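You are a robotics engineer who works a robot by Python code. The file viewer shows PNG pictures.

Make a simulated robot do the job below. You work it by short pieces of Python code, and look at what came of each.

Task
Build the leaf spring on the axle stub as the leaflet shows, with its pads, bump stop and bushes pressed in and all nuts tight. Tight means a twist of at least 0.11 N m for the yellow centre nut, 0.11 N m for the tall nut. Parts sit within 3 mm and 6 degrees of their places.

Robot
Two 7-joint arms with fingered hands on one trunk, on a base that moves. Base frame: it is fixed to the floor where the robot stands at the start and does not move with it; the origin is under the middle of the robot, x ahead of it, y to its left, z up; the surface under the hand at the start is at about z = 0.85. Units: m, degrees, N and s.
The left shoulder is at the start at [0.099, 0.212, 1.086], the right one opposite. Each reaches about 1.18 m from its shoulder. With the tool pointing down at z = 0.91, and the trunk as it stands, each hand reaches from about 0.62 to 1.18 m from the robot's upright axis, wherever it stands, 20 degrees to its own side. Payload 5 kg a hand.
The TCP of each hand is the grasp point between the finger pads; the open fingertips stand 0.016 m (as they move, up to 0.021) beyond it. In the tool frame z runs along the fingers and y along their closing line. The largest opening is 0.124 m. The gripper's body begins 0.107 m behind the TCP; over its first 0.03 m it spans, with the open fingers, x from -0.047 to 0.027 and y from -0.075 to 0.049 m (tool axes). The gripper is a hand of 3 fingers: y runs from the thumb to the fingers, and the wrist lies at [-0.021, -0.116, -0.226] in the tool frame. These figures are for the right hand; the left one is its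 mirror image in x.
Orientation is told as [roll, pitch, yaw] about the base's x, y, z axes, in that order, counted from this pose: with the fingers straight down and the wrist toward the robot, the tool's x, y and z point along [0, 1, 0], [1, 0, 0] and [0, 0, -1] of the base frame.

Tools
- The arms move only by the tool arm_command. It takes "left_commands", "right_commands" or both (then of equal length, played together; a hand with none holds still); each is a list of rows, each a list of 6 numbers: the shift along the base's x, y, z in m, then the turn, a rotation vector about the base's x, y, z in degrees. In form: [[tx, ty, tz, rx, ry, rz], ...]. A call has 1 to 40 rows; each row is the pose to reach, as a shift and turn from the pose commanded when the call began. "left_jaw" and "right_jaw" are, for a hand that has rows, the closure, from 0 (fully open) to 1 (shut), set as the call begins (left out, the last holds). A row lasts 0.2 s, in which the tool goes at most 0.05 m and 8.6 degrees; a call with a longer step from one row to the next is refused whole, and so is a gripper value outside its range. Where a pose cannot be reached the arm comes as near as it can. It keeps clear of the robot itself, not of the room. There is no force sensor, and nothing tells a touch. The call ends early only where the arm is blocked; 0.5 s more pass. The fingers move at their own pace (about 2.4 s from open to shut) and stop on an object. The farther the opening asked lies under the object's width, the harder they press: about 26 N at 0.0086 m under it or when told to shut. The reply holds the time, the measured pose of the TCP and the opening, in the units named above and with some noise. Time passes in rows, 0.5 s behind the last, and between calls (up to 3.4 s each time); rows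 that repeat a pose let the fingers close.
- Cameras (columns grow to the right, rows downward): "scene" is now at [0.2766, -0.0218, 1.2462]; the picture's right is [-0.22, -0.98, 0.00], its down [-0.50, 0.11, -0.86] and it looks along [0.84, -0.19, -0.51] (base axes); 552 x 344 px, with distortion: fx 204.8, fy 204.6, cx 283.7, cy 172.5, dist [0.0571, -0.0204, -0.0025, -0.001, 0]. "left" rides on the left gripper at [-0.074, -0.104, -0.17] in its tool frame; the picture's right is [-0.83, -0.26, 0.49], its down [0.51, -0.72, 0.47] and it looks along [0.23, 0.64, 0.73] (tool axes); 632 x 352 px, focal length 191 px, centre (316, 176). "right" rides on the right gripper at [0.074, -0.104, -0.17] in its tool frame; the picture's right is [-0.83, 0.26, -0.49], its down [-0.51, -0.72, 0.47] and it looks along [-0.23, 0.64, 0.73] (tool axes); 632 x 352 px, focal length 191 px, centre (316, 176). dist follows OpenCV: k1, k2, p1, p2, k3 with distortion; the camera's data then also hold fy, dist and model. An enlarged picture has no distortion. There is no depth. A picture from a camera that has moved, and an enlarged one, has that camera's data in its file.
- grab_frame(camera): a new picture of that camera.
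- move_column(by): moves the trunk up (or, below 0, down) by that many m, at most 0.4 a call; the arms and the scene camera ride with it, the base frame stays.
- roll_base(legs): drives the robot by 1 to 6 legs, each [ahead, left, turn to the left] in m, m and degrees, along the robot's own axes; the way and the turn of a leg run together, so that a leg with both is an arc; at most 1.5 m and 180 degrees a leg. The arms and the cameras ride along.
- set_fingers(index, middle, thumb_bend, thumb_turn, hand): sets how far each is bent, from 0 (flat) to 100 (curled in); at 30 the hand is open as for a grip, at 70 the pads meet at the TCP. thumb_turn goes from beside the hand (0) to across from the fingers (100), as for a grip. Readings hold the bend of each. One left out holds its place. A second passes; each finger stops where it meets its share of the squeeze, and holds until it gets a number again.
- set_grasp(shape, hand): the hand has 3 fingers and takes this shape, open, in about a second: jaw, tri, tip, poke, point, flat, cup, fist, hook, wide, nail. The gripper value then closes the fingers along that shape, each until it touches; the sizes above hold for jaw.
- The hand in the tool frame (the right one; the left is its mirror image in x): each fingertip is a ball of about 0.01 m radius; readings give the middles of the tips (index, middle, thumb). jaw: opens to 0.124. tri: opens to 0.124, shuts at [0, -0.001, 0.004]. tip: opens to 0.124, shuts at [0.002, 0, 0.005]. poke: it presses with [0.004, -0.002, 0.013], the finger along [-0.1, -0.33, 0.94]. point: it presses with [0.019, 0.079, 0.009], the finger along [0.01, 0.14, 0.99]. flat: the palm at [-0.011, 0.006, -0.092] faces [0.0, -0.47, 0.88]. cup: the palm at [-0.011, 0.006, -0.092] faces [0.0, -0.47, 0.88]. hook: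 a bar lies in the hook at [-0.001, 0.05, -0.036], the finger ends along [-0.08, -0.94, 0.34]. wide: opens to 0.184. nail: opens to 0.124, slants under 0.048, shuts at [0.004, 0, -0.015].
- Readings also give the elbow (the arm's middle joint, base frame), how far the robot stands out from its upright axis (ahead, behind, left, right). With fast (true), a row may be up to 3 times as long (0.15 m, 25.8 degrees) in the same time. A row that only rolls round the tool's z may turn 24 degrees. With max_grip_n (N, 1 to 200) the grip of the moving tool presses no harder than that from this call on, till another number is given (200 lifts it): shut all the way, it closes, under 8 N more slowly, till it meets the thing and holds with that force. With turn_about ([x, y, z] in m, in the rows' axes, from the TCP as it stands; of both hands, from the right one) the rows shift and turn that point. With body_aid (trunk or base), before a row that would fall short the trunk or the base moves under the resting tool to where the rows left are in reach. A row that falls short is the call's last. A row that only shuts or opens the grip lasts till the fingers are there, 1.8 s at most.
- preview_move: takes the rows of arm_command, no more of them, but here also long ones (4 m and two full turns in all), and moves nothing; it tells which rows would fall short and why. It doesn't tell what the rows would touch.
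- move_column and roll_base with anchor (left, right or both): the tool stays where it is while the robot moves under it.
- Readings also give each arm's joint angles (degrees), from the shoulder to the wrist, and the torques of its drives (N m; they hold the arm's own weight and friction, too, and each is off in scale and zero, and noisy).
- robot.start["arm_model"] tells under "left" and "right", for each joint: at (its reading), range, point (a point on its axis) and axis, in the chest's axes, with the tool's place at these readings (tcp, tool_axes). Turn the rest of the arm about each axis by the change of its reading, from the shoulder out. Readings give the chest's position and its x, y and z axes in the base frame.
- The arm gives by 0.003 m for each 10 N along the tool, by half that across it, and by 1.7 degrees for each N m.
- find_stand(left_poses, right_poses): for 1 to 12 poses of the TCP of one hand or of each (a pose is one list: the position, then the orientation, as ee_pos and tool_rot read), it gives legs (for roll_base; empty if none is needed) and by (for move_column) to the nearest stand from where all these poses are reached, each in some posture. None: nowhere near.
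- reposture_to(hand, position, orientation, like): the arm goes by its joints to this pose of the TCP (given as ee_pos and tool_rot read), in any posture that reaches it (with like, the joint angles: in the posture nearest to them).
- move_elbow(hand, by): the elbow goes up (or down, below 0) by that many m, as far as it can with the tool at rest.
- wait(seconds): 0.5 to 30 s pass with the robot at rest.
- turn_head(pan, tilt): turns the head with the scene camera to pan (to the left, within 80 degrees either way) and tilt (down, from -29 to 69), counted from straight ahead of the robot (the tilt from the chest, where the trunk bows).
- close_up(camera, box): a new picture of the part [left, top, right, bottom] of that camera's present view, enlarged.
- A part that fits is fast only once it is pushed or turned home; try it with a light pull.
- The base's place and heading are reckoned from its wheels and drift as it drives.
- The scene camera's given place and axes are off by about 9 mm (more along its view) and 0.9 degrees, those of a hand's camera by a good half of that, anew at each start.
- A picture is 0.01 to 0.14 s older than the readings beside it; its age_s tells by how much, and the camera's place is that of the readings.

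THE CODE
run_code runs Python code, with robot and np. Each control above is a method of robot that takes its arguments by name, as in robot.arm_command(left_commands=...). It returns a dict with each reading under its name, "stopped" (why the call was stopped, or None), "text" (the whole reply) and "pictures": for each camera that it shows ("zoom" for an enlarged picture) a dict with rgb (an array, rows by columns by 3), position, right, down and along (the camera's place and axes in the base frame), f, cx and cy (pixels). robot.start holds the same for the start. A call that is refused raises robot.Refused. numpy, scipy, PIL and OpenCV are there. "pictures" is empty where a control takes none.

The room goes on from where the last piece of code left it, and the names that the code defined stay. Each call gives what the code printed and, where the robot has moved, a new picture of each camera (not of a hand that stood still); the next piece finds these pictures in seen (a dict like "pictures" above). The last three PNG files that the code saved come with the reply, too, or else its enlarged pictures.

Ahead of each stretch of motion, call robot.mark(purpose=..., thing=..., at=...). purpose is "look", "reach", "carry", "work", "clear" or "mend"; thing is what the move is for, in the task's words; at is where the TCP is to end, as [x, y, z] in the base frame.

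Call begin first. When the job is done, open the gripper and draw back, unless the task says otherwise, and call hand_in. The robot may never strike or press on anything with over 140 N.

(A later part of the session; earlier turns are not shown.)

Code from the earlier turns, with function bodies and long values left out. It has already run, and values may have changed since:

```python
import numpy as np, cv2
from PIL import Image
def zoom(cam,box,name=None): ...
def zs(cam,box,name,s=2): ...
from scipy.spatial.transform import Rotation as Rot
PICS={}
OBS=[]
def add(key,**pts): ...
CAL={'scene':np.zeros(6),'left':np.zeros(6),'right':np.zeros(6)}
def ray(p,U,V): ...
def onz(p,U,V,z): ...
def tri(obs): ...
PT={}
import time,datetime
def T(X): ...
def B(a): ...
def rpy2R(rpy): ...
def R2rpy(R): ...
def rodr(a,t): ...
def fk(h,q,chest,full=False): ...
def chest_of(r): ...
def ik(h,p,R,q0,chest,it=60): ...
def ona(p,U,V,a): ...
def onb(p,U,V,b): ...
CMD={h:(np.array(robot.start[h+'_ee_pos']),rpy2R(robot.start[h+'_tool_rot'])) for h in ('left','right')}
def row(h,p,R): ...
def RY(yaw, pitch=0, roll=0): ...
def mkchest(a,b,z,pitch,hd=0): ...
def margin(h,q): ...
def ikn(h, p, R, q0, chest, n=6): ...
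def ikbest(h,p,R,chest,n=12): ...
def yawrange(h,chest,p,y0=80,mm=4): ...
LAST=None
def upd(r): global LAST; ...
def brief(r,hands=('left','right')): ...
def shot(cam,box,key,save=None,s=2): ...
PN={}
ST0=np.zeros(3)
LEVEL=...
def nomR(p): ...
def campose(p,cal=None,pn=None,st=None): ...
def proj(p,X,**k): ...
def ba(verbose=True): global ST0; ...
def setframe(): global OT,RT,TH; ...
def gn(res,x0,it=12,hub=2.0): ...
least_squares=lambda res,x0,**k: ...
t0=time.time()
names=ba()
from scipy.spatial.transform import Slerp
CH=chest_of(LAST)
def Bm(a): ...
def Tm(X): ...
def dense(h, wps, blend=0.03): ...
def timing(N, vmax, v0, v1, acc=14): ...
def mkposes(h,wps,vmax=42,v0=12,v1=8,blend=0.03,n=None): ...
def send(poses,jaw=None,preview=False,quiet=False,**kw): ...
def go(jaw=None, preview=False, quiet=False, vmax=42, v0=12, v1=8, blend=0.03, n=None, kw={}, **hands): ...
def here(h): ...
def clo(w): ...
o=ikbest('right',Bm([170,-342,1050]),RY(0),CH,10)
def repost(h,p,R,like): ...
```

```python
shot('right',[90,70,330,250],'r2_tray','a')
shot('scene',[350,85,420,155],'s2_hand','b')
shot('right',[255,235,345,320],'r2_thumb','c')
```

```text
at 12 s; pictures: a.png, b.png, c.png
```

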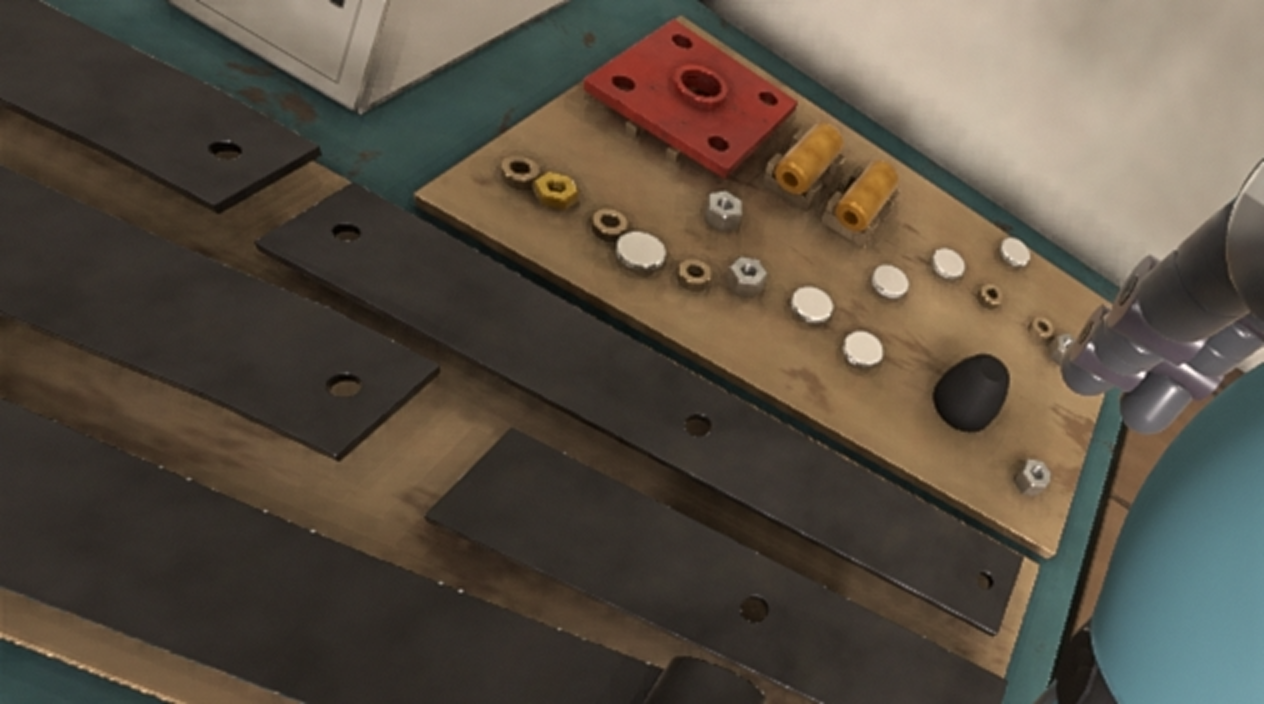

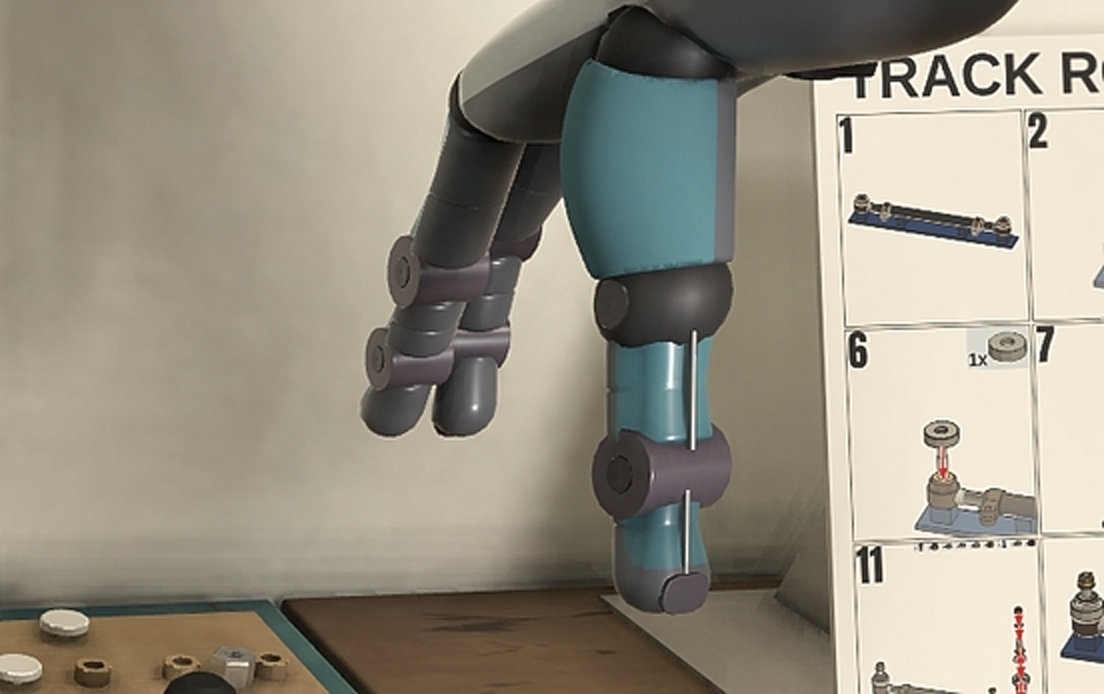

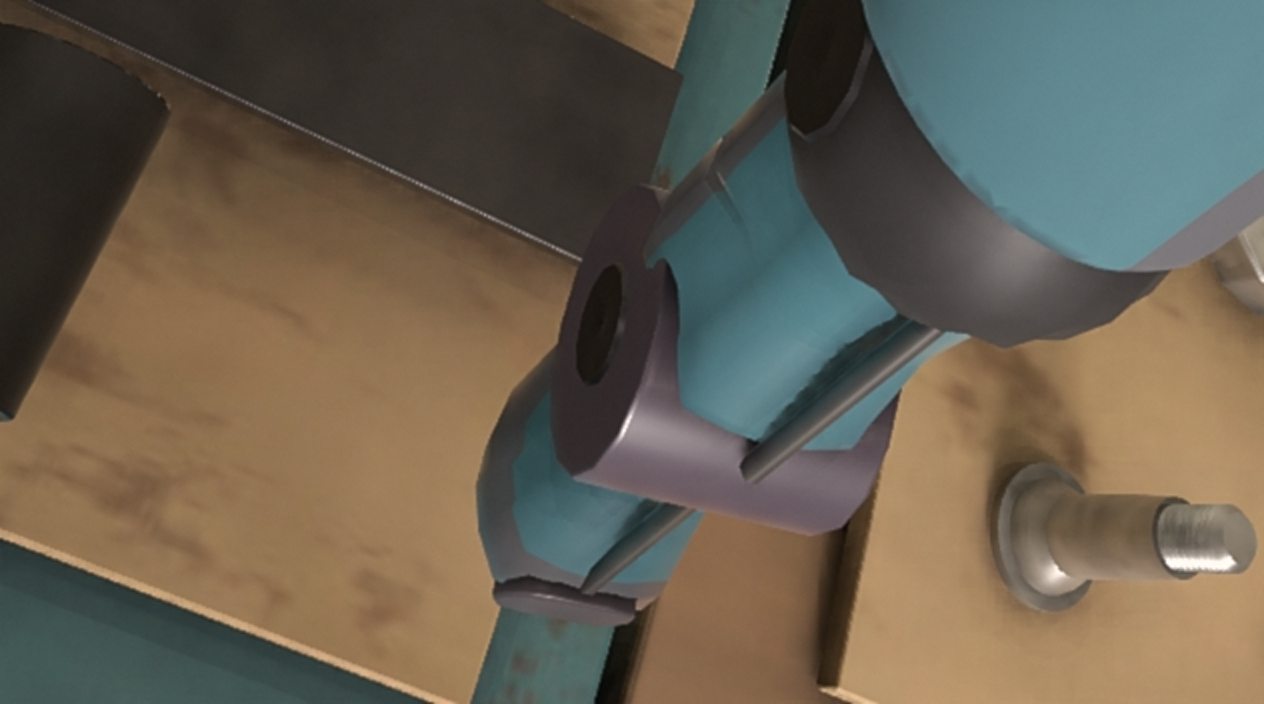

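```python
add('r2_tray',P1=(641,250),P2=(812,303),P3=(863,348),P4=(890,281),P5=(949,262),P6=(1016,251),HFL=(623,83),HBL=(682,41),HFR=(718,144),HBR=(768,98),L2a=(346,232),L2c=(698,425),L2b=(986,580),L1c=(754,608),L4b=(344,385),L3b=(226,149),Y=(556,186),N1=(725,203),N2=(749,269),N4=(1037,473),L1bl=(513,428),L1fl=(426,517),R1=(520,167),R2=(609,219),R3=(695,271))
add('s2_hand',P6=(64,620))
def big(key):
    p=PICS[key]; return cv2.resize(p['rgb'],None,fx=p['s'],fy=p['s'],interpolation=cv2.INTER_CUBIC)
def tipsB(r,h): return np.array(r[h+'_ee_pos'])+np.array(r[h+'_fingertips'])@rpy2R(r[h+'_tool_rot']).T
def ballsil(key,X,rad,n=72):
    C,R=campose(PICS[key]); d=X-C; L=np.linalg.norm(d); d=d/L
    e1=R[:,0]-d*(R[:,0]@d); e1/=np.linalg.norm(e1); e2=np.cross(d,e1)
    a=np.linspace(0,2*np.pi,n,endpoint=False); s=rad/L
    return X-d*rad*s+rad*np.sqrt(1-s*s)*(np.cos(a)[:,None]*e1+np.sin(a)[:,None]*e2)
def circ(X,rad,nrm=(0,0,1),n=48):
    nrm=np.array(nrm,float); e1=np.cross(nrm,[0.3,1,0.2]); e1/=np.linalg.norm(e1); e2=np.cross(nrm,e1); a=np.linspace(0,2*np.pi,n,endpoint=False)
    return np.asarray(X)+rad*(np.cos(a)[:,None]*e1+np.sin(a)[:,None]*e2)
def overlay(key,curves,save,crop=None,k=1):
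    im=big(key).copy()
    if crop: im=cv2.resize(im[crop[1]:crop[3],crop[0]:crop[2]],None,fx=k,fy=k,interpolation=cv2.INTER_CUBIC)
    for c in curves:
        uv=proj(key,np.atleast_2d(c))
        if crop: uv=(uv-crop[:2])*k
        for u,v in uv:
            if abs(u)<5000 and abs(v)<5000: cv2.circle(im,(int(round((u-.5)*8)),int(round((v-.5)*8))),9,(0,255,0),-1,cv2.LINE_AA,3)
    if save: Image.fromarray(im).save(save+'.png')
    return im
names=ba(); setframe()
shot('right',[305,120,385,190],'r2_fing')
tp=tipsB(LAST,'right')
overlay('s2_hand',[ballsil('s2_hand',x,0.0096,24) for x in tp],'a',[300,300,800,650],2)
overlay('r2_fing',[ballsil('r2_fing',x,0.0096,36) for x in tp[:2]],'b',[300,300,800,650],2)
overlay('r2_thumb',[ballsil('r2_thumb',tp[2],0.0105,36)],'c',[400,330,900,680],2)
```

```text
rms 0.66 ST0 [-0.0007 -0.0034 -0.0062]
scene [ -3.7  -3.7 -16.    7.9 -11.9   3.2] +- [2.2 2.2 3.  1.6 2.2 1.7]
left [-0.2 -1.   1.2  4.5 -6.9  5.7] +- [2.1 2.  3.  1.9 1.9 2.1]
right [ 1.3  1.7  8.1 -8.1 -5.9 -4.3] +- [2.1 2.  3.  1.9 1.8 2. ]
CB [0.6602 0.0046 0.9565] +- [2.5 2.1 2.8]
bad [('r_leaves', 'L1fl', [0.3, 2.8]), ('l_stub', 'UFL', [-3.7, 0.4]), ('s1_right', 'TRbr', [-2.7, -0.5]), ('s1_right', 'L1br', [2.5, -0.0]), ('r1_tray', 'L1bl', [3.0, -0.9])]
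TH -22.6906452146088 [0.6602 0.0046 0.    ]
at 12 s; pictures: a.png, b.png, c.png
```

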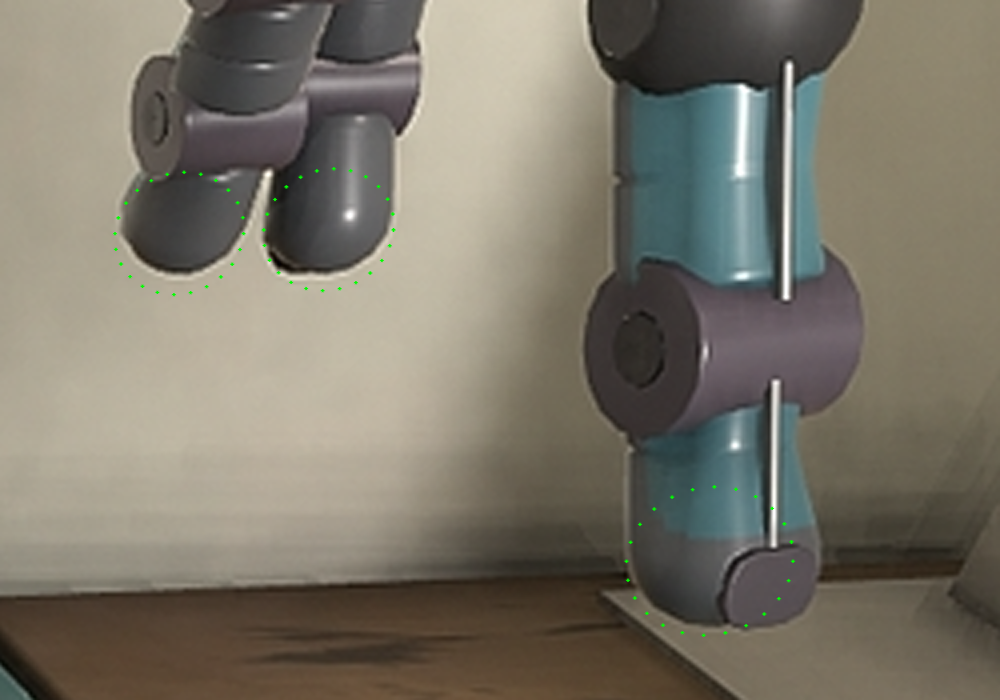

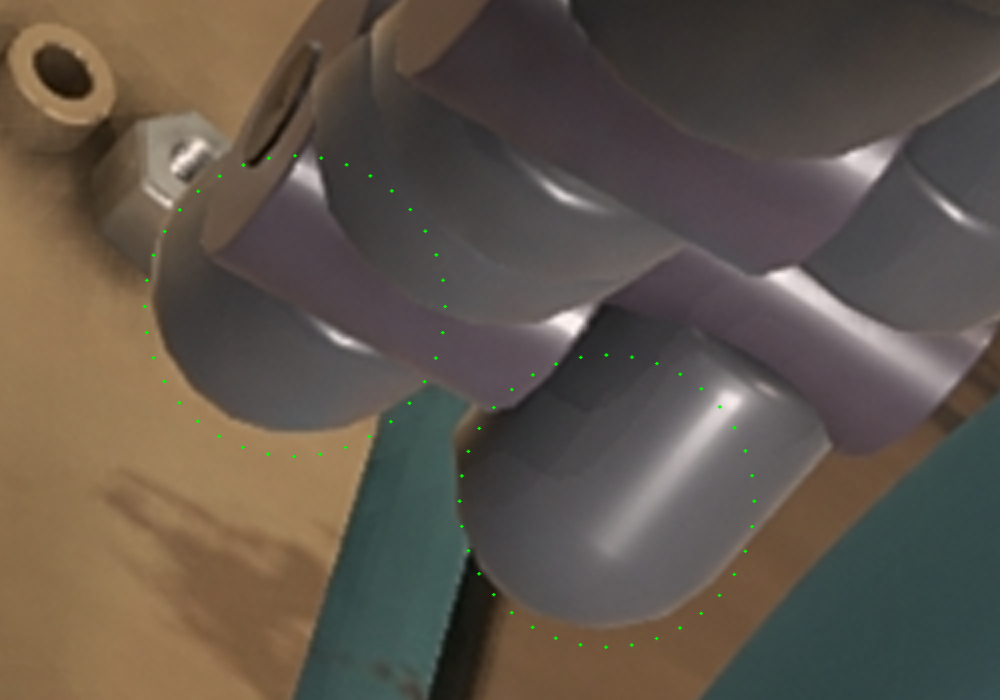

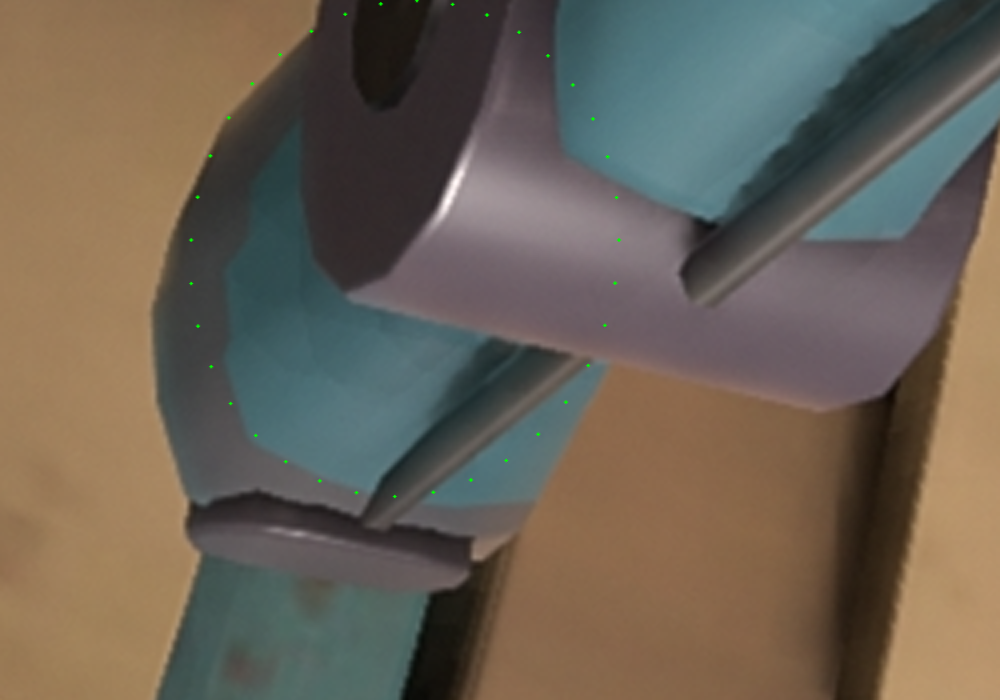

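```python
FOBS=[]  # key, X base, U, V, sigma px, own camera?
def addtip(key,r,h,i,U,V,mm=0.6):
    X=tipsB(r,h)[i]; p=PICS[key]; own=p['cam']==h
    d=np.linalg.norm(X-p['position']); FOBS.append((key,X,U,V,(mm if own else 1.3*mm)/1000/d*p['f']*p['s'],own))
R2=LAST
addtip('s2_hand',R2,'right',0,391,406); addtip('s2_hand',R2,'right',1,464.5,405); addtip('s2_hand',R2,'right',2,661,567.5)
addtip('r2_fing',R2,'right',0,300+297/2,300+288/2); addtip('r2_fing',R2,'right',1,300+603/2,300+480/2); addtip('r2_thumb',R2,'right',2,587.5,497.5,1.0)
addtip('h4',robot.start,'left',0,742,420,0.8); addtip('h4',robot.start,'left',1,610,508,0.8); addtip('h5',robot.start,'left',2,762,505,1.0)
def ba(verbose=True,usekeys=None):
    global ST0
    cams=['scene','left','right']
    O=[o for o in OBS if usekeys is None or usekeys(o[0])]
    seen_={}
    for o in O: seen_.setdefault(o[1],set()).add(PICS[o[0]]['pose'])
    names=sorted(n for n in seen_ if len(seen_[n])>1)
    for n in names:
        if n not in PT: PT[n]=tri([(o[0],o[2],o[3]) for o in O if o[1]==n])[0]
    keys=sorted({o[0] for o in O}); poses=sorted({PICS[k]['pose'] for k in keys}|{PICS[f[0]]['pose'] for f in FOBS})
    ni={n:i for i,n in enumerate(names)}; o1=21; o2=o1+6*len(poses)
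    per={k:([ni[o[1]] for o in O if o[0]==k and o[1] in ni],np.array([o[2:4] for o in O if o[0]==k and o[1] in ni])) for k in keys}
    keys=[k for k in keys if per[k][0]]; Z6=np.zeros(6)
    def res(x):
        P=x[o2:].reshape(-1,3); r=[]
        for k in keys:
            p=PICS[k]; ci=cams.index(p['cam']); pi=poses.index(p['pose'])
            r.append(((proj(p,P[per[k][0]],cal=x[6*ci:6*ci+6],pn=x[o1+6*pi:o1+6*pi+6],st=x[18:21])-per[k][1])/p.get('sig',1.0)).ravel())
        r.append(x[:18]/([.005,.005,.009,.009,.009,.009]+[.003,.003,.005,.005,.005,.005]*2)); r.append(x[18:21]/[.02,.02,.03])
        r.append((x[o1:o2].reshape(-1,6)/[.0005,.0005,.0005,.0015,.0015,.0015]).ravel())
        for g in LEVEL:
            z=np.array([P[ni[n],2] for n in g if n in ni]); r.append((z-z.mean())/0.0004)
        for k,X,U,V,sg,own in FOBS:
            p=PICS[k]; ci=cams.index(p['cam']); pi=poses.index(p['pose'])
            r.append((proj(p,X,cal=x[6*ci:6*ci+6],pn=Z6 if own else x[o1+6*pi:o1+6*pi+6],st=np.zeros(3))-[U,V])/sg)
        return np.concatenate(r)
    x0=np.concatenate([CAL[c] for c in cams]+[ST0]+[PN.get(q,Z6) for q in poses]+[PT[n] for n in names])
    s=gn(res,x0,6); x=s.x
    for i,c in enumerate(cams): CAL[c]=x[6*i:6*i+6]
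    ST0=x[18:21]
    for i,q in enumerate(poses): PN[q]=x[o1+6*i:o1+6*i+6]
    for n,i in ni.items(): PT[n]=x[o2+3*i:o2+3*i+3]
    sd=np.sqrt(np.diag(np.linalg.inv(s.jac.T@s.jac)))
    print('rms',np.sqrt(np.mean(s.fun**2)).round(2))
    for i,c in enumerate(cams): print(c,np.round(CAL[c]*1000,1),'+-',np.round(sd[6*i:6*i+6]*1000,1))
    i=ni['CB']; print('CB',PT['CB'],'+-',np.round(sd[o2+3*i:o2+3*i+3]*1000,1))
    if verbose:
        print('bad',[(o[0],o[1],np.round(proj(o[0],PT[o[1]])-o[2:4],1).tolist()) for o in O if o[1] in ni and np.abs(proj(o[0],PT[o[1]])-o[2:4]).max()>3.5])
        print('tips',np.round(s.fun[-2*len(FOBS):],1))
    return names
names=ba(); setframe()
def show(*ns): print('; '.join('%s %s'%(n,np.round(Tm(PT[n]),1).tolist()) for n in ns))
show('CB','L1c','L1bl','L1br','L1fl','L1fr','L2a','L2b','L2c','SBL','UBL','P1','TRfr')
print(Tm(CMD['right'][0]))
```

```text
rms 0.69
scene [ -5.7  -2.1 -11.7   7.1  -9.2   4.9] +- [1.1 0.9 0.9 1.5 1.7 1.4]
left [-0.8 -3.7  7.9  4.5 -5.3  8.2] +- [0.6 0.6 0.7 1.7 1.7 1.5]
right [ 2.3  2.2 14.9 -9.3 -6.3 -1.6] +- [0.5 0.5 0.8 1.7 1.6 1.4]
CB [0.6654 0.003  0.9506] +- [0.7 0.6 0.8]
bad []
tips [ 0.4  0.   1.  -0.4  0.   0.5 -1.   0.3  0.7  1.2  0.4 -1.1  0.1  0.1 -2.   1.6 -0.5 -2. ]
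TH -22.886503277595054 [0.6654 0.003  0.    ]
CB [0.0, 0.0, 950.6]; L1c [176.6, -289.3, 875.8]; L1bl [198.8, -170.1, 875.5]; L1br [197.9, -408.7, 875.9]; L1fl [155.4, -169.6, 874.7]; L1fr [154.7, -408.9, 875.2]; L2a [240.2, -72.0, 876.5]; L2b [238.7, -380.7, 876.4]; L2c [239.3, -226.2, 875.7]; SBL [21.0, 44.8, 908.5]; UBL [28.3, 28.4, 964.6]; P1 [316.9, -150.7, 863.6]; TRfr [283.4, -420.4, 855.4]
[ 163.3224 -344.9923 1050.    ]
at 12 s; pictures: none, as the robot has not moved
```

```python
robot.mark(purpose='reach',thing='shortest leaf',at=list(Bm([174,-348,884])))
r=go(right=[([174,-348,935],RY(0))],left=[([50,250,1050],RY(-25))],jaw={'right':clo(48)})
R3=r
shot('scene',[330,135,410,205],'s3_hand','a')
shot('right',[200,120,400,300],'r3','b')
print(proj({**seen['left'],'cam':'left','s':1,'stand':1,'pose':'x'},np.array([PT['CB'],CMD['right'][0]])))
```

```text
clock 14.5 stopped None
right T [ 172.6 -348.4  935.3] rpy [0.  0.  0.1] w 0.0474 jaw bend [55.0, 55.0, 54.0, 100.0] 
   tips [[0.008, 0.0327, 0.0044], [-0.0144, 0.0343, 0.0047], [0.0008, -0.0354, 0.0035]] 
   q [112.2, 57.9, -62.4, 102.4, 62.0, -78.5, 40.3] tau [33.89, 6.0, 17.22, 1.14, -0.64, 1.1, 0.07] elbow [-0.282 -0.622  1.037]
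left T [  47.8  248.5 1049.9] rpy [  0.    0.1 -24.9] w 0.1235 jaw bend [30.0, 30.0, 30.0, 97.0] 
   tips [[-0.0088, 0.0717, 0.0042], [0.0171, 0.0726, 0.0057], [-0.0004, -0.0718, 0.0024]] 
   q [113.2, 62.8, -48.8, 115.5, 81.3, -85.9, 24.4] tau [29.29, 5.95, 13.72, -0.46, -0.24, 1.31, 0.09] elbow [-0.307  0.601  1.056]
[[406.1802 331.21  ]
 [541.5887 130.1503]]
at 14 s; pictures: scene, right, left, a.png, b.png
```

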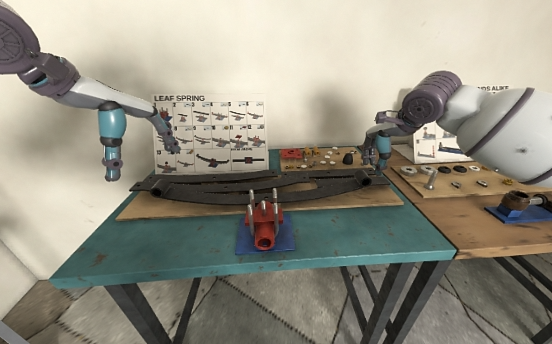

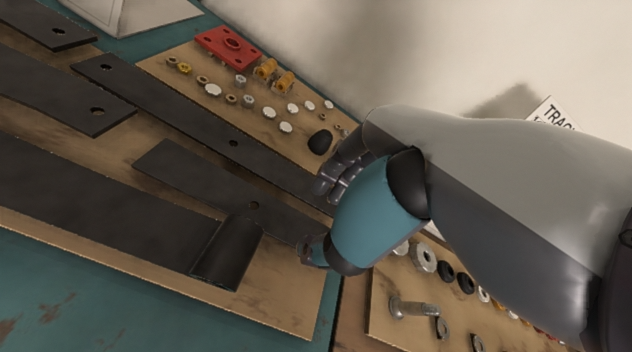

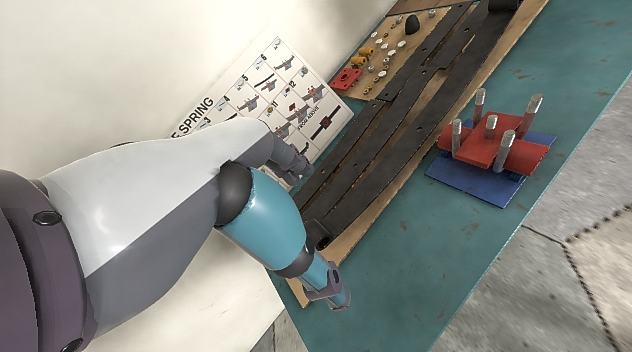

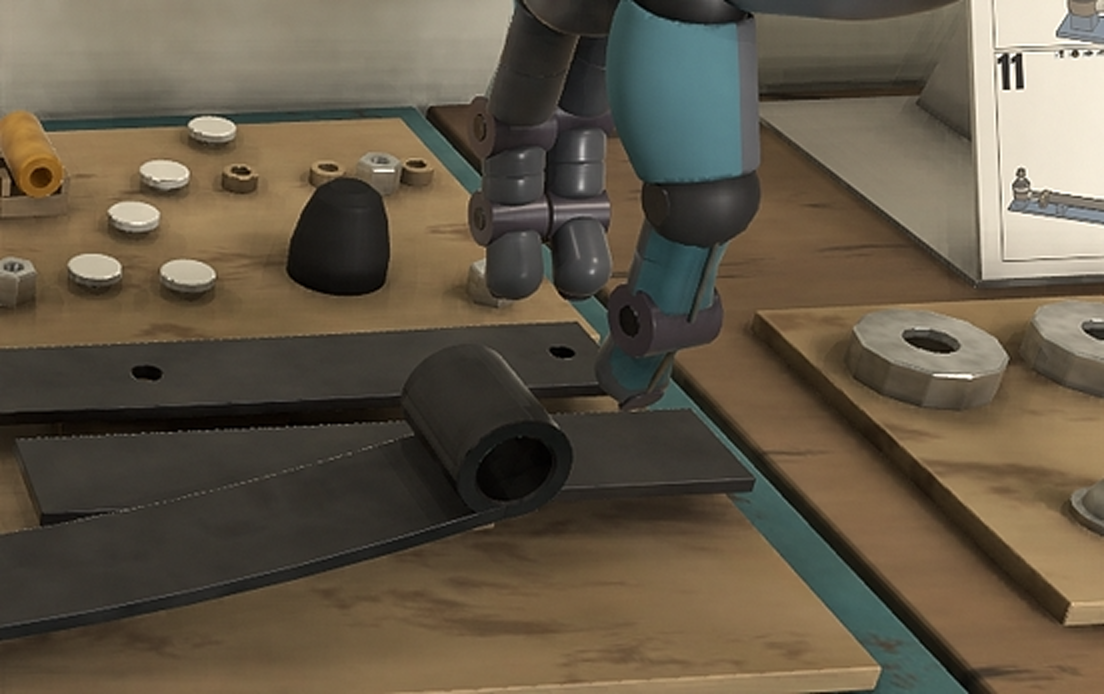

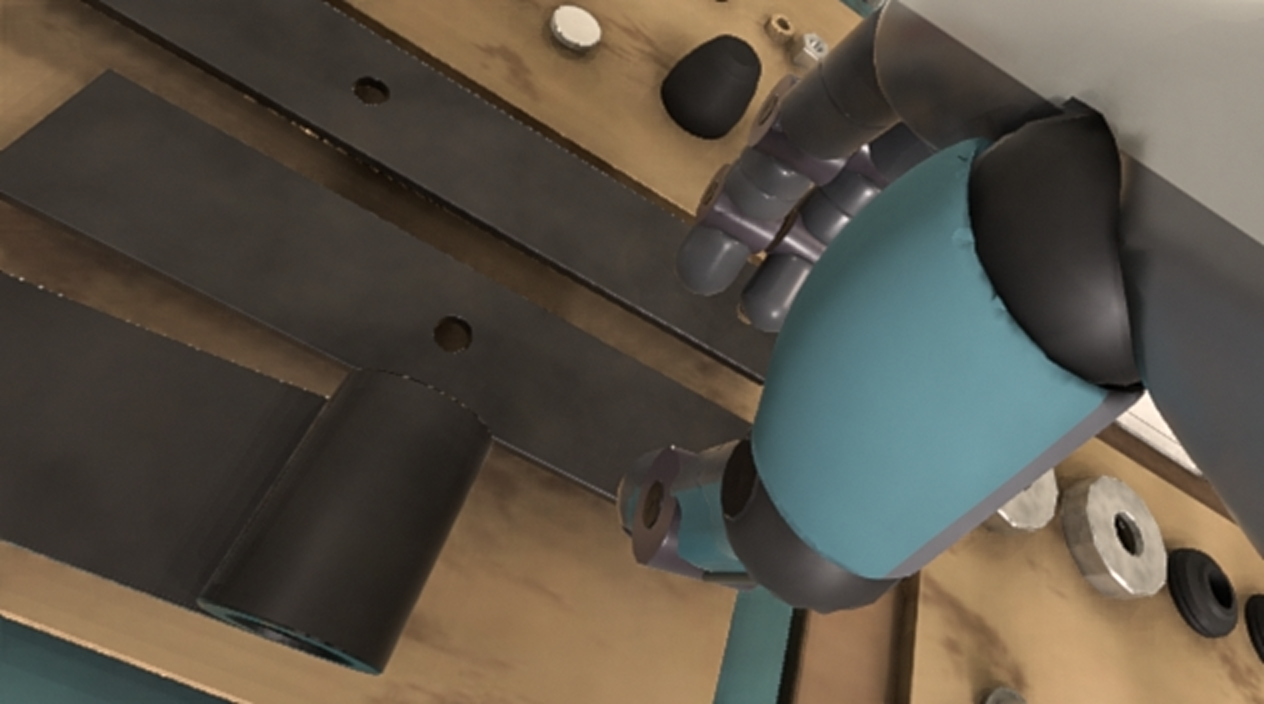

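```python
shot('left',[410,70,570,215],'l3_stub','a')
shot('right',[40,10,340,160],'r3_tray','b')
shot('left',[300,0,520,190],'l3_tray','c')
```

```text
at 14 s; pictures: a.png, b.png, c.png
```

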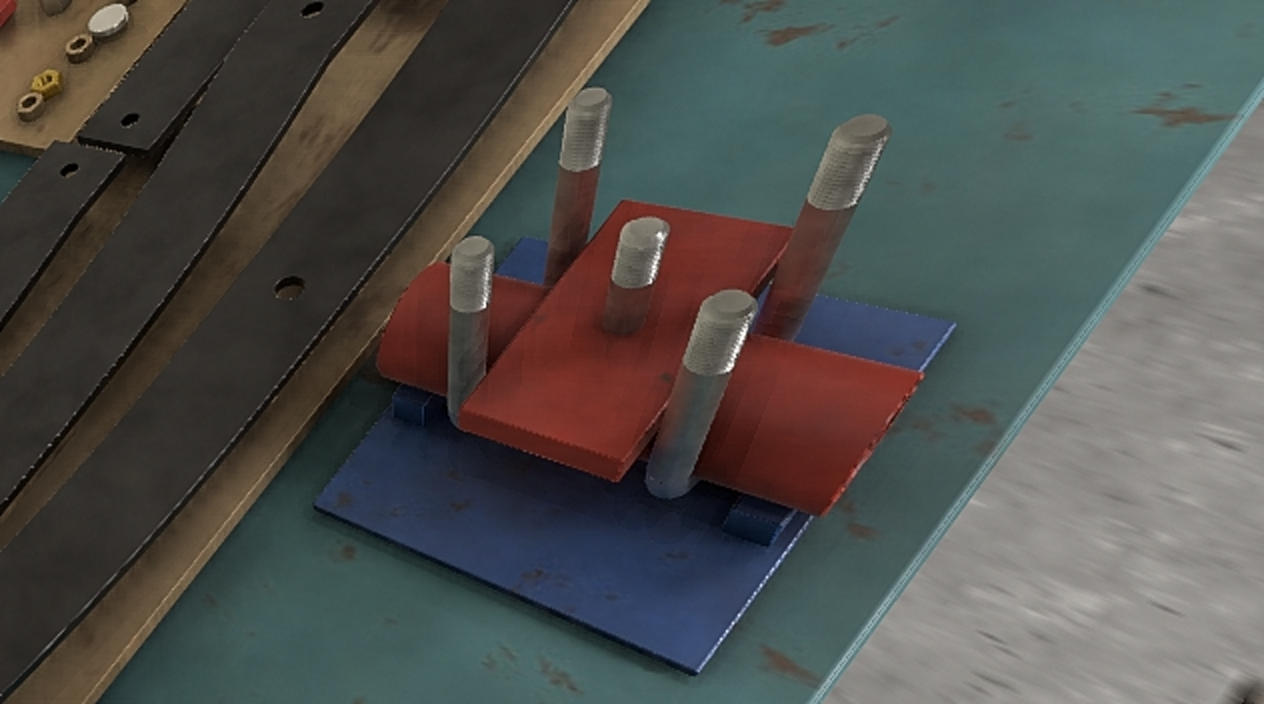

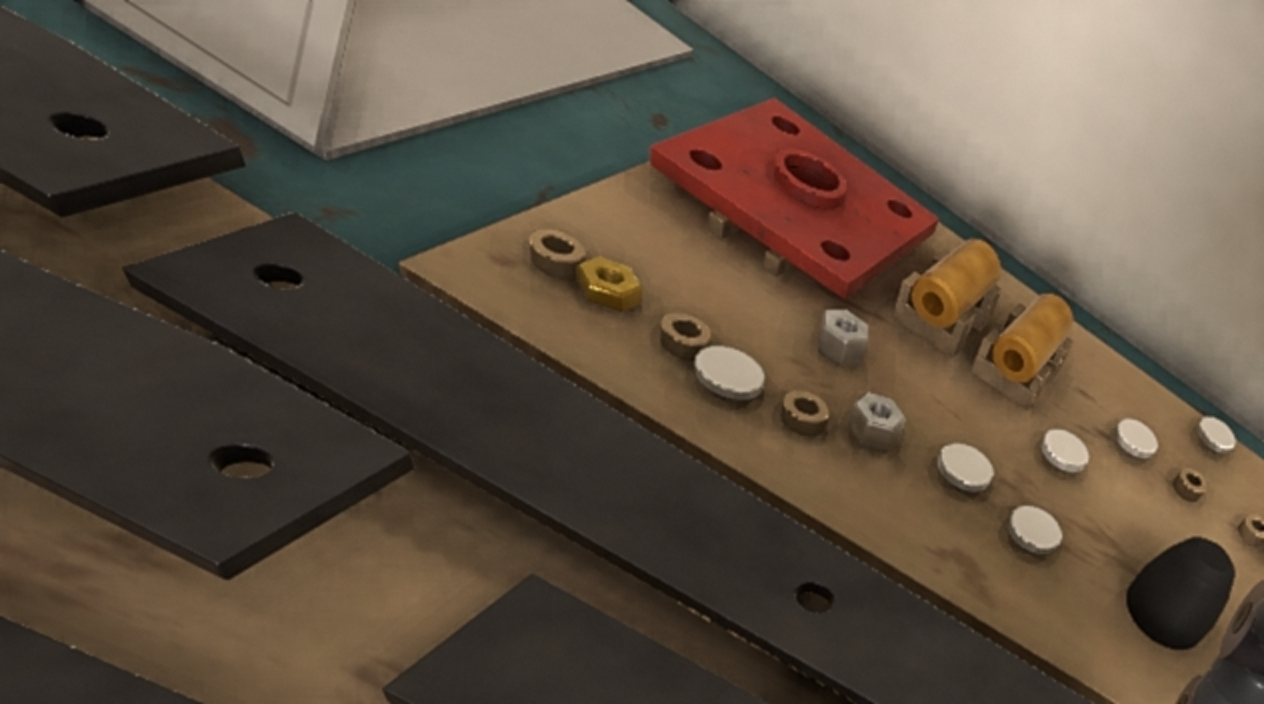

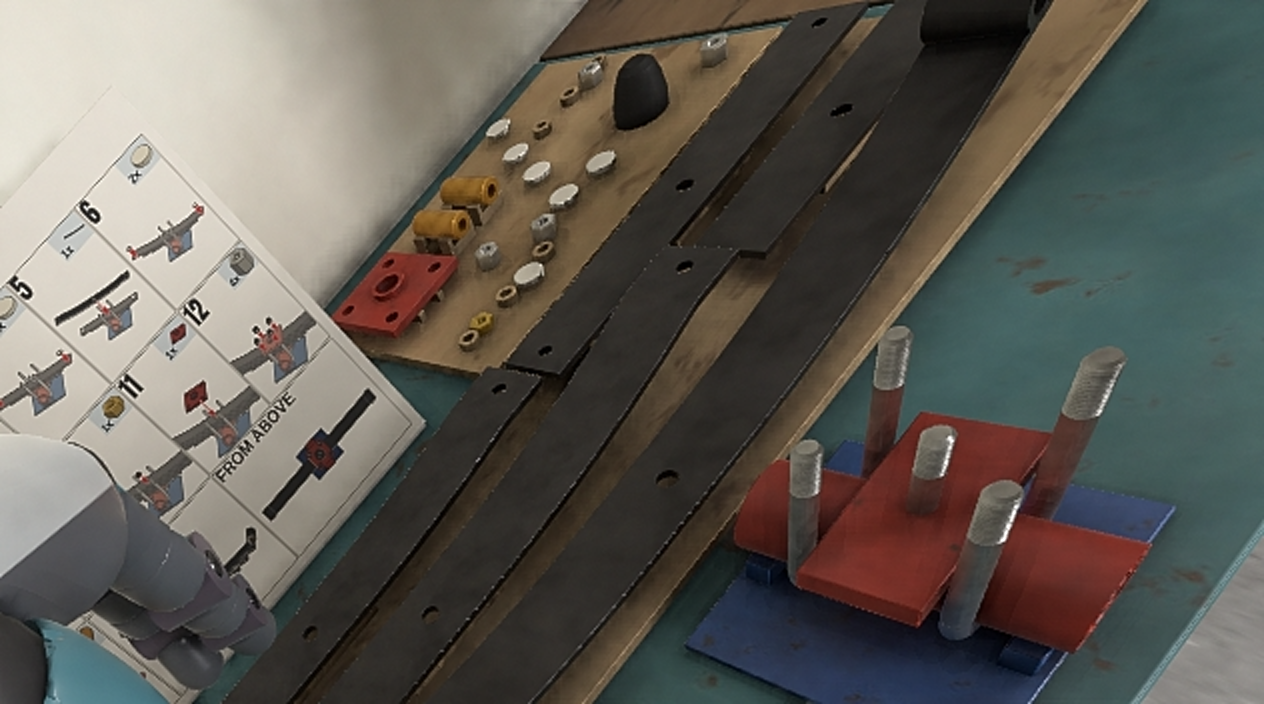

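```python
add('l3_stub',UBL=(474,247),UBR=(592,97),UFL=(733,302),UFR=(867,126),CB=(648,227),L5c=(290,288),SBL=(461,411),SBR=(622,200),SFL=(623,462),BPbl=(315,504),BPfl=(698,669),BPfr=(956,324),BPbr=(522,238),L2a=(130,120),L3b=(70,169),L4b=(312,9))
add('l3_tray',L1c=(841,109),L2b=(819,22),L2c=(684,185),L3c=(310,633),L4c=(431,615),P1=(528,274),P2=(563,194),P3=(600,160),P4=(537,171),P5=(515,152),P6=(497,127),HBL=(349,311),HFL=(392,316),HBR=(389,264),HFR=(434,267))
add('r3_tray',L3b=(79,126),L2a=(278,276),L4b=(241,461),L2c=(814,597),L1bl=(532,574),L1fl=(384,690),HFL=(706,159),HBL=(785,125),HFR=(835,250),HBR=(900,208),R1=(557,245),R2=(685,327),R3=(806,407),Y=(609,275),P1=(730,371),P2=(966,465),P3=(1036,528),P4=(1066,449),P5=(1138,437),P6=(1217,433),N1=(847,325),N2=(880,410))
add('r3',L2c=(371,90),L1c=(453,334),L1bl=(110,69),P3=(576,27))
add('s3_hand',L2c=(146,373),L2b=(562,352),P2=(95,268),P3=(187,273),P4=(133,214),P5=(164,172),P6=(212,126),BDfr=(879,668))
F0=list(FOBS); FOBS[:]=[]
names=ba(False); setframe(); show('CB','L1c','L1bl','L1br','L1fl','L1fr','L2a','L2b','L2c','SBL','UBL','P1','TRfr')
FOBS[:]=F0
addtip('s3_hand',R3,'right',0,514,271); addtip('s3_hand',R3,'right',1,582,268); addtip('r3',R3,'right',0,709,264)
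print([np.round(proj(f[0],f[1],st=np.zeros(3))-f[2:4],1).tolist() for f in FOBS])
names=ba(); setframe(); show('CB','L1c','L1bl','L1br','L1fl','L1fr','L2a','L2b','L2c','SBL','UBL','P1','TRfr')
print(Tm(tipsB(R3,'right')))
```

```text
rms 0.68
scene [ -5.7  -3.4 -15.4   8.8 -12.5   3.1] +- [1.8 2.1 2.4 1.4 1.8 1.4]
left [-2.2 -0.8  2.4  4.6 -6.7  4.6] +- [1.6 1.5 2.4 1.4 1.6 1.7]
right [-0.5  0.4  8.7 -6.7 -5.2 -4.7] +- [1.8 1.8 2.5 1.6 1.4 1.6]
CB [0.6618 0.0061 0.9562] +- [1.6 1.4 2.5]
TH -22.66386243202878 [0.6618 0.0061 0.    ]
CB [0.0, 0.0, 956.2]; L1c [176.0, -287.6, 882.0]; L1bl [198.2, -169.0, 881.9]; L1br [197.2, -406.2, 882.1]; L1fl [154.8, -168.4, 881.0]; L1fr [154.1, -406.4, 881.3]; L2a [239.2, -71.4, 882.6]; L2b [237.6, -378.5, 882.8]; L2c [238.4, -224.8, 881.9]; SBL [21.1, 44.6, 914.1]; UBL [28.2, 28.3, 970.0]; P1 [315.6, -149.7, 869.8]; TRfr [282.3, -417.9, 861.7]
[[6.4, 11.4], [7.6, 10.6], [3.5, 13.7], [11.2, 22.8], [13.9, 24.0], [31.2, -27.6], [20.4, -16.8], [11.1, -10.8], [9.8, -88.9], [11.0, 6.0], [4.9, 4.8], [5.3, 9.7]]
rms 0.72
scene [ -4.5  -2.2 -11.5   7.9 -10.    4.4] +- [0.9 0.8 0.8 1.3 1.5 1.2]
left [-0.6 -3.   7.1  5.3 -5.3  6.3] +- [0.5 0.5 0.7 1.3 1.4 1.2]
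right [ 1.7  2.6 14.1 -8.2 -5.4 -2.8] +- [0.4 0.4 0.7 1.4 1.3 1.2]
CB [0.6636 0.0024 0.9522] +- [0.6 0.5 0.6]
bad []
tips [-0.   0.6  0.6  0.1 -0.5  0.9 -0.2  0.3  1.3  1.1  1.  -1.9 -0.1 -0.5 -2.2  0.9 -1.1 -3.1  2.1 -0.4 -0.6 -1.  -1.6  1.3]
TH -22.806620928771746 [0.6636 0.0024 0.    ]
CB [0.0, 0.0, 952.2]; L1c [176.3, -288.5, 877.5]; L1bl [198.6, -169.5, 877.4]; L1br [197.5, -407.4, 877.7]; L1fl [155.0, -169.0, 876.5]; L1fr [154.4, -407.6, 877.0]; L2a [239.7, -71.7, 878.2]; L2b [238.1, -379.6, 878.3]; L2c [238.9, -225.5, 877.4]; SBL [21.1, 44.7, 909.9]; UBL [28.2, 28.4, 966.0]; P1 [316.2, -150.2, 865.3]; TRfr [282.7, -419.1, 857.3]
[[ 206.2219 -339.3458  930.9   ]
 [ 207.8245 -361.7456  930.6   ]
 [ 138.1228 -346.5536  931.8   ]]
at 14 s; pictures: none, as the robot has not moved
```

```python
def shift(h,d,**k):
    p,R=here(h); return go(**{h:[(p+np.array(d,float),R)]},**k)
def grip(h,c,n=1,**kw):
    return send({h:[CMD[h]]*n},{h:c},**kw)
p,R=here('right'); print(p)
r=go(right=[([p[0]-0.8,p[1],879],R)],vmax=14,v1=3)
shot('right',[240,150,380,290],'r4','a')
shot('scene',[345,150,405,200],'s4','b')
```

```text
[ 174.928 -346.95   935.   ]
clock 15.8 stopped None
right T [ 174.7 -346.8  879.9] rpy [-0.  -0.3 -0.1] w 0.0474 jaw bend [55.0, 55.0, 54.0, 100.0] 
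   tips [[0.008, 0.0327, 0.0044], [-0.0154, 0.0326, 0.0043], [0.0008, -0.0354, 0.0035]] 
   q [107.3, 58.5, -63.0, 103.2, 58.5, -74.2, 41.7] tau [30.5, 7.2, 14.6, 1.65, -0.31, 0.68, 0.12] elbow [-0.294 -0.624  1.013]
at 16 s; pictures: scene, right, a.png, b.png
```

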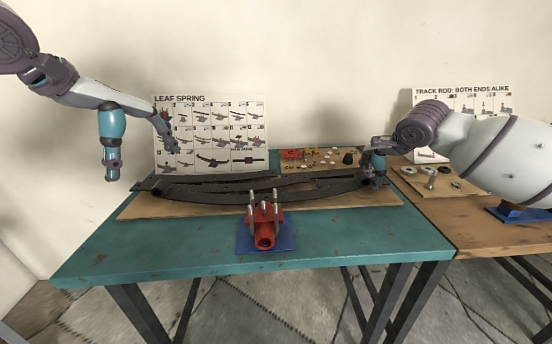

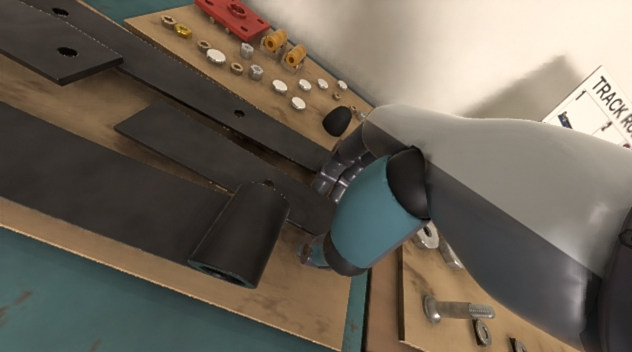

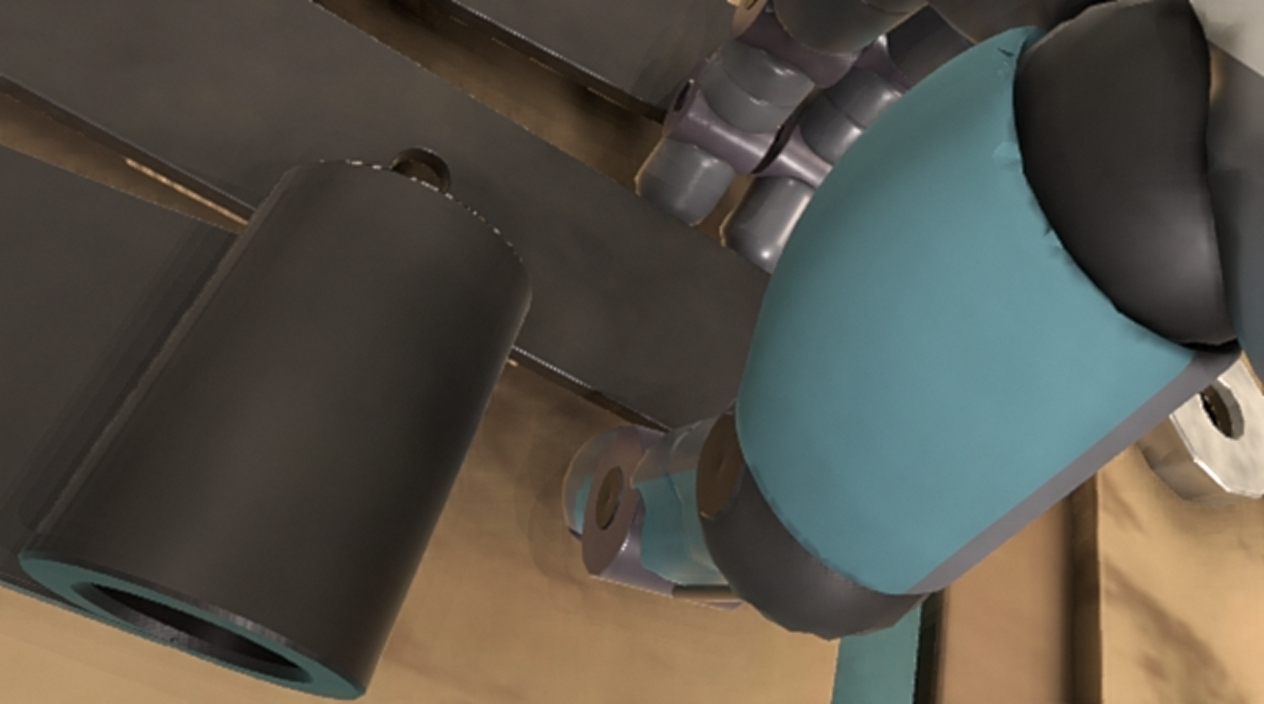

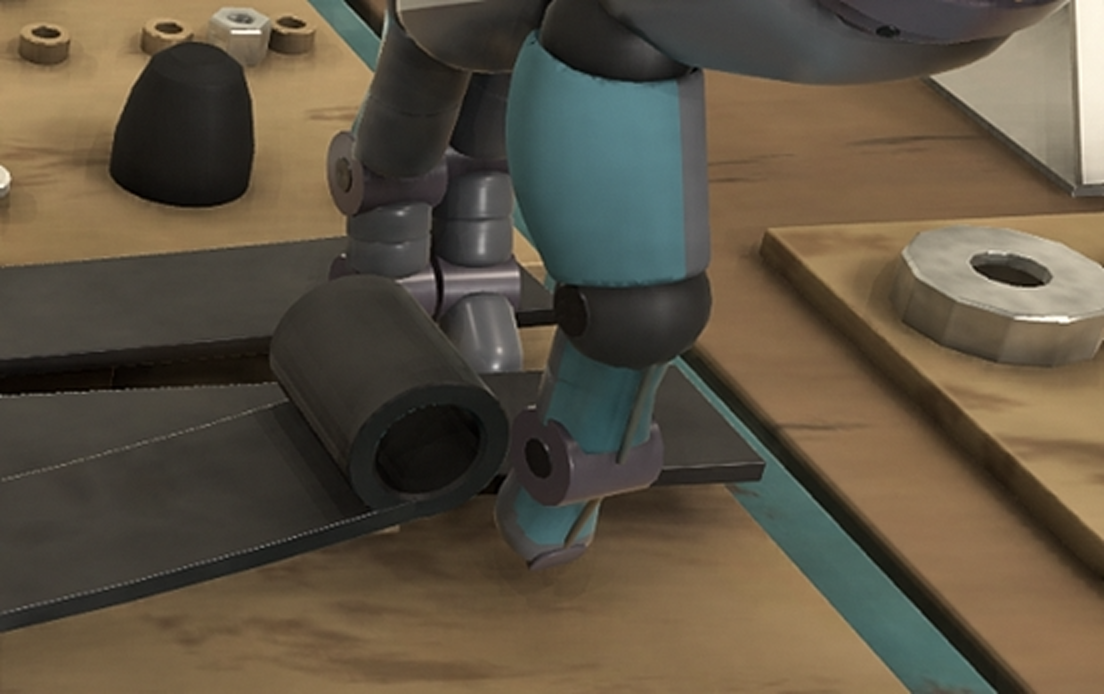

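```python
def seg(a,b,n=40): return np.linspace(a,b,n)
def rect(c,ha,hb,n=40):
    c=np.array(c,float); q=[c+[ha,hb,0],c+[ha,-hb,0],c+[-ha,-hb,0],c+[-ha,hb,0]]
    return np.vstack([Bm(seg(q[i],q[(i+1)%4],n if i%2==0 else 10)) for i in range(4)])
shot('scene',[280,140,410,205],'s4w'); shot('right',[90,50,360,260],'r4w')
cur=[rect(Tm(PT['L1c']),21.7,119),rect(Tm(PT['L2c'])+[0,0,.6],21.7,170),circ(PT['L1c'],.0056,n=12),circ(PT['L2c'],.0056,n=12),circ(PT['L2a'],.004,n=10)]
overlay('s4w',cur,'a'); overlay('r4w',cur,'b');
```

```text
at 16 s; pictures: a.png, b.png
```

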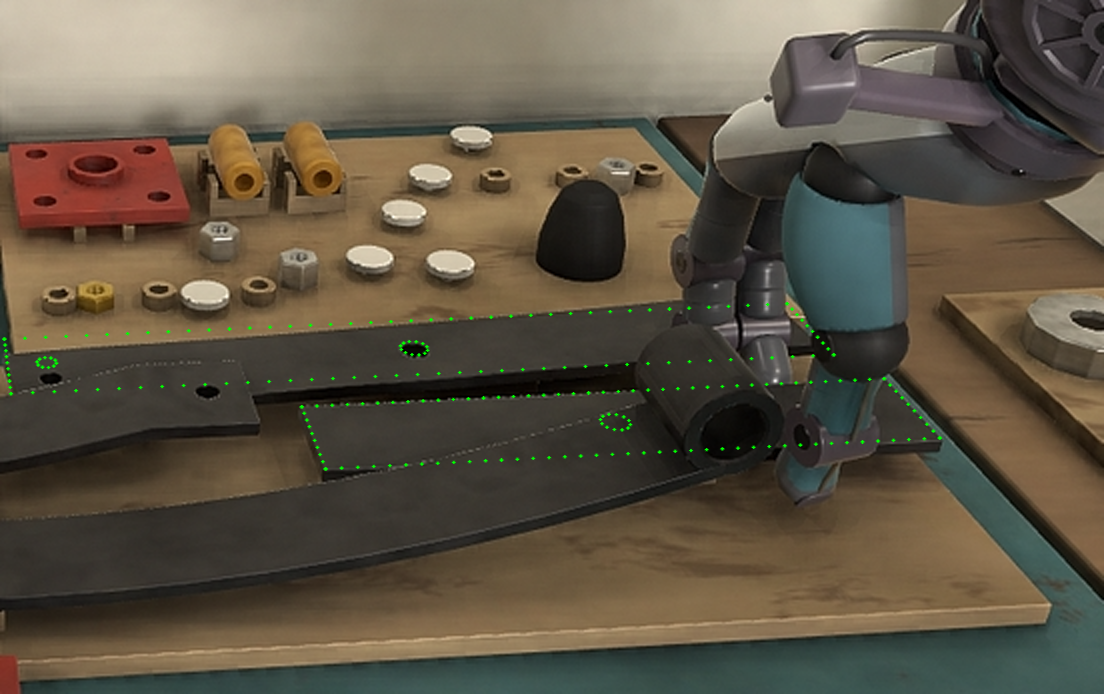

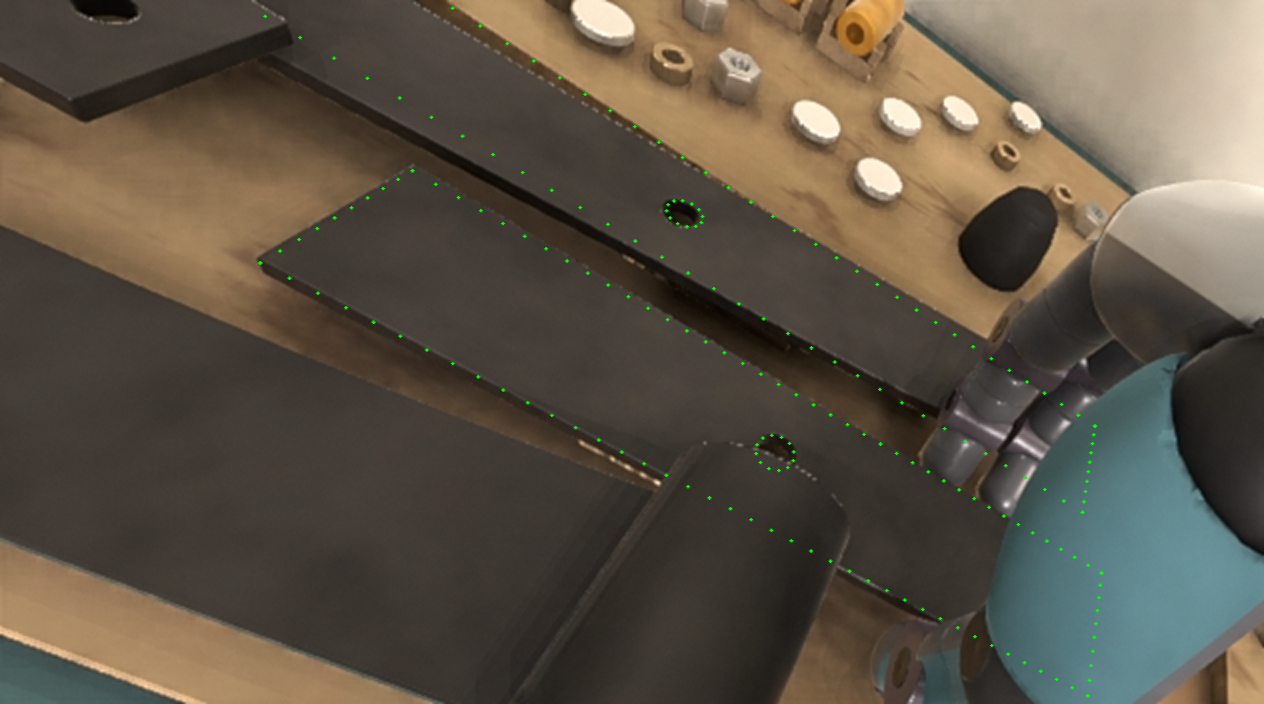

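```python
r=grip('right',1.0); G0=r
r=shift('right',[0,0,8],vmax=5,v0=3,v1=3)
shot('scene',[280,140,410,205],'s5w'); shot('right',[90,50,360,260],'r5w')
cur=[rect(Tm(PT['L1c'])+[0,0,8],21.7,119),circ(PT['L1c']+[0,0,.008],.0056,n=12)]
overlay('s5w',cur,'a'); overlay('r5w',cur,'b');
```

```text
clock 17.1 stopped None
right T [ 174.8 -346.4  879.9] rpy [-0.  -0.5 -0.1] w 0.039 jaw bend [58.0, 58.0, 57.0, 100.0] 
   tips [[0.0074, 0.0293, 0.0057], [-0.016, 0.0289, 0.0037], [0.0005, -0.0302, 0.0029]] 
   q [107.2, 58.6, -63.0, 103.3, 58.3, -74.1, 41.8] tau [29.84, 7.72, 15.34, 0.92, -0.29, 0.33, 0.07] elbow [-0.294 -0.624  1.013]
clock 18.0 stopped None
right T [ 172.8 -347.3  886.3] rpy [ 0.   0.  -0.1] w 0.0383 jaw bend [58.0, 58.0, 57.0, 100.0] 
   tips [[0.0074, 0.0293, 0.0057], [-0.016, 0.0289, 0.0037], [0.0005, -0.0302, 0.0029]] 
   q [107.7, 58.4, -62.7, 103.2, 58.9, -74.9, 41.4] tau [34.87, 7.25, 18.49, 0.68, -0.66, 1.01, 0.1] elbow [-0.291 -0.623  1.014]
at 18 s; pictures: scene, right, a.png, b.png
```

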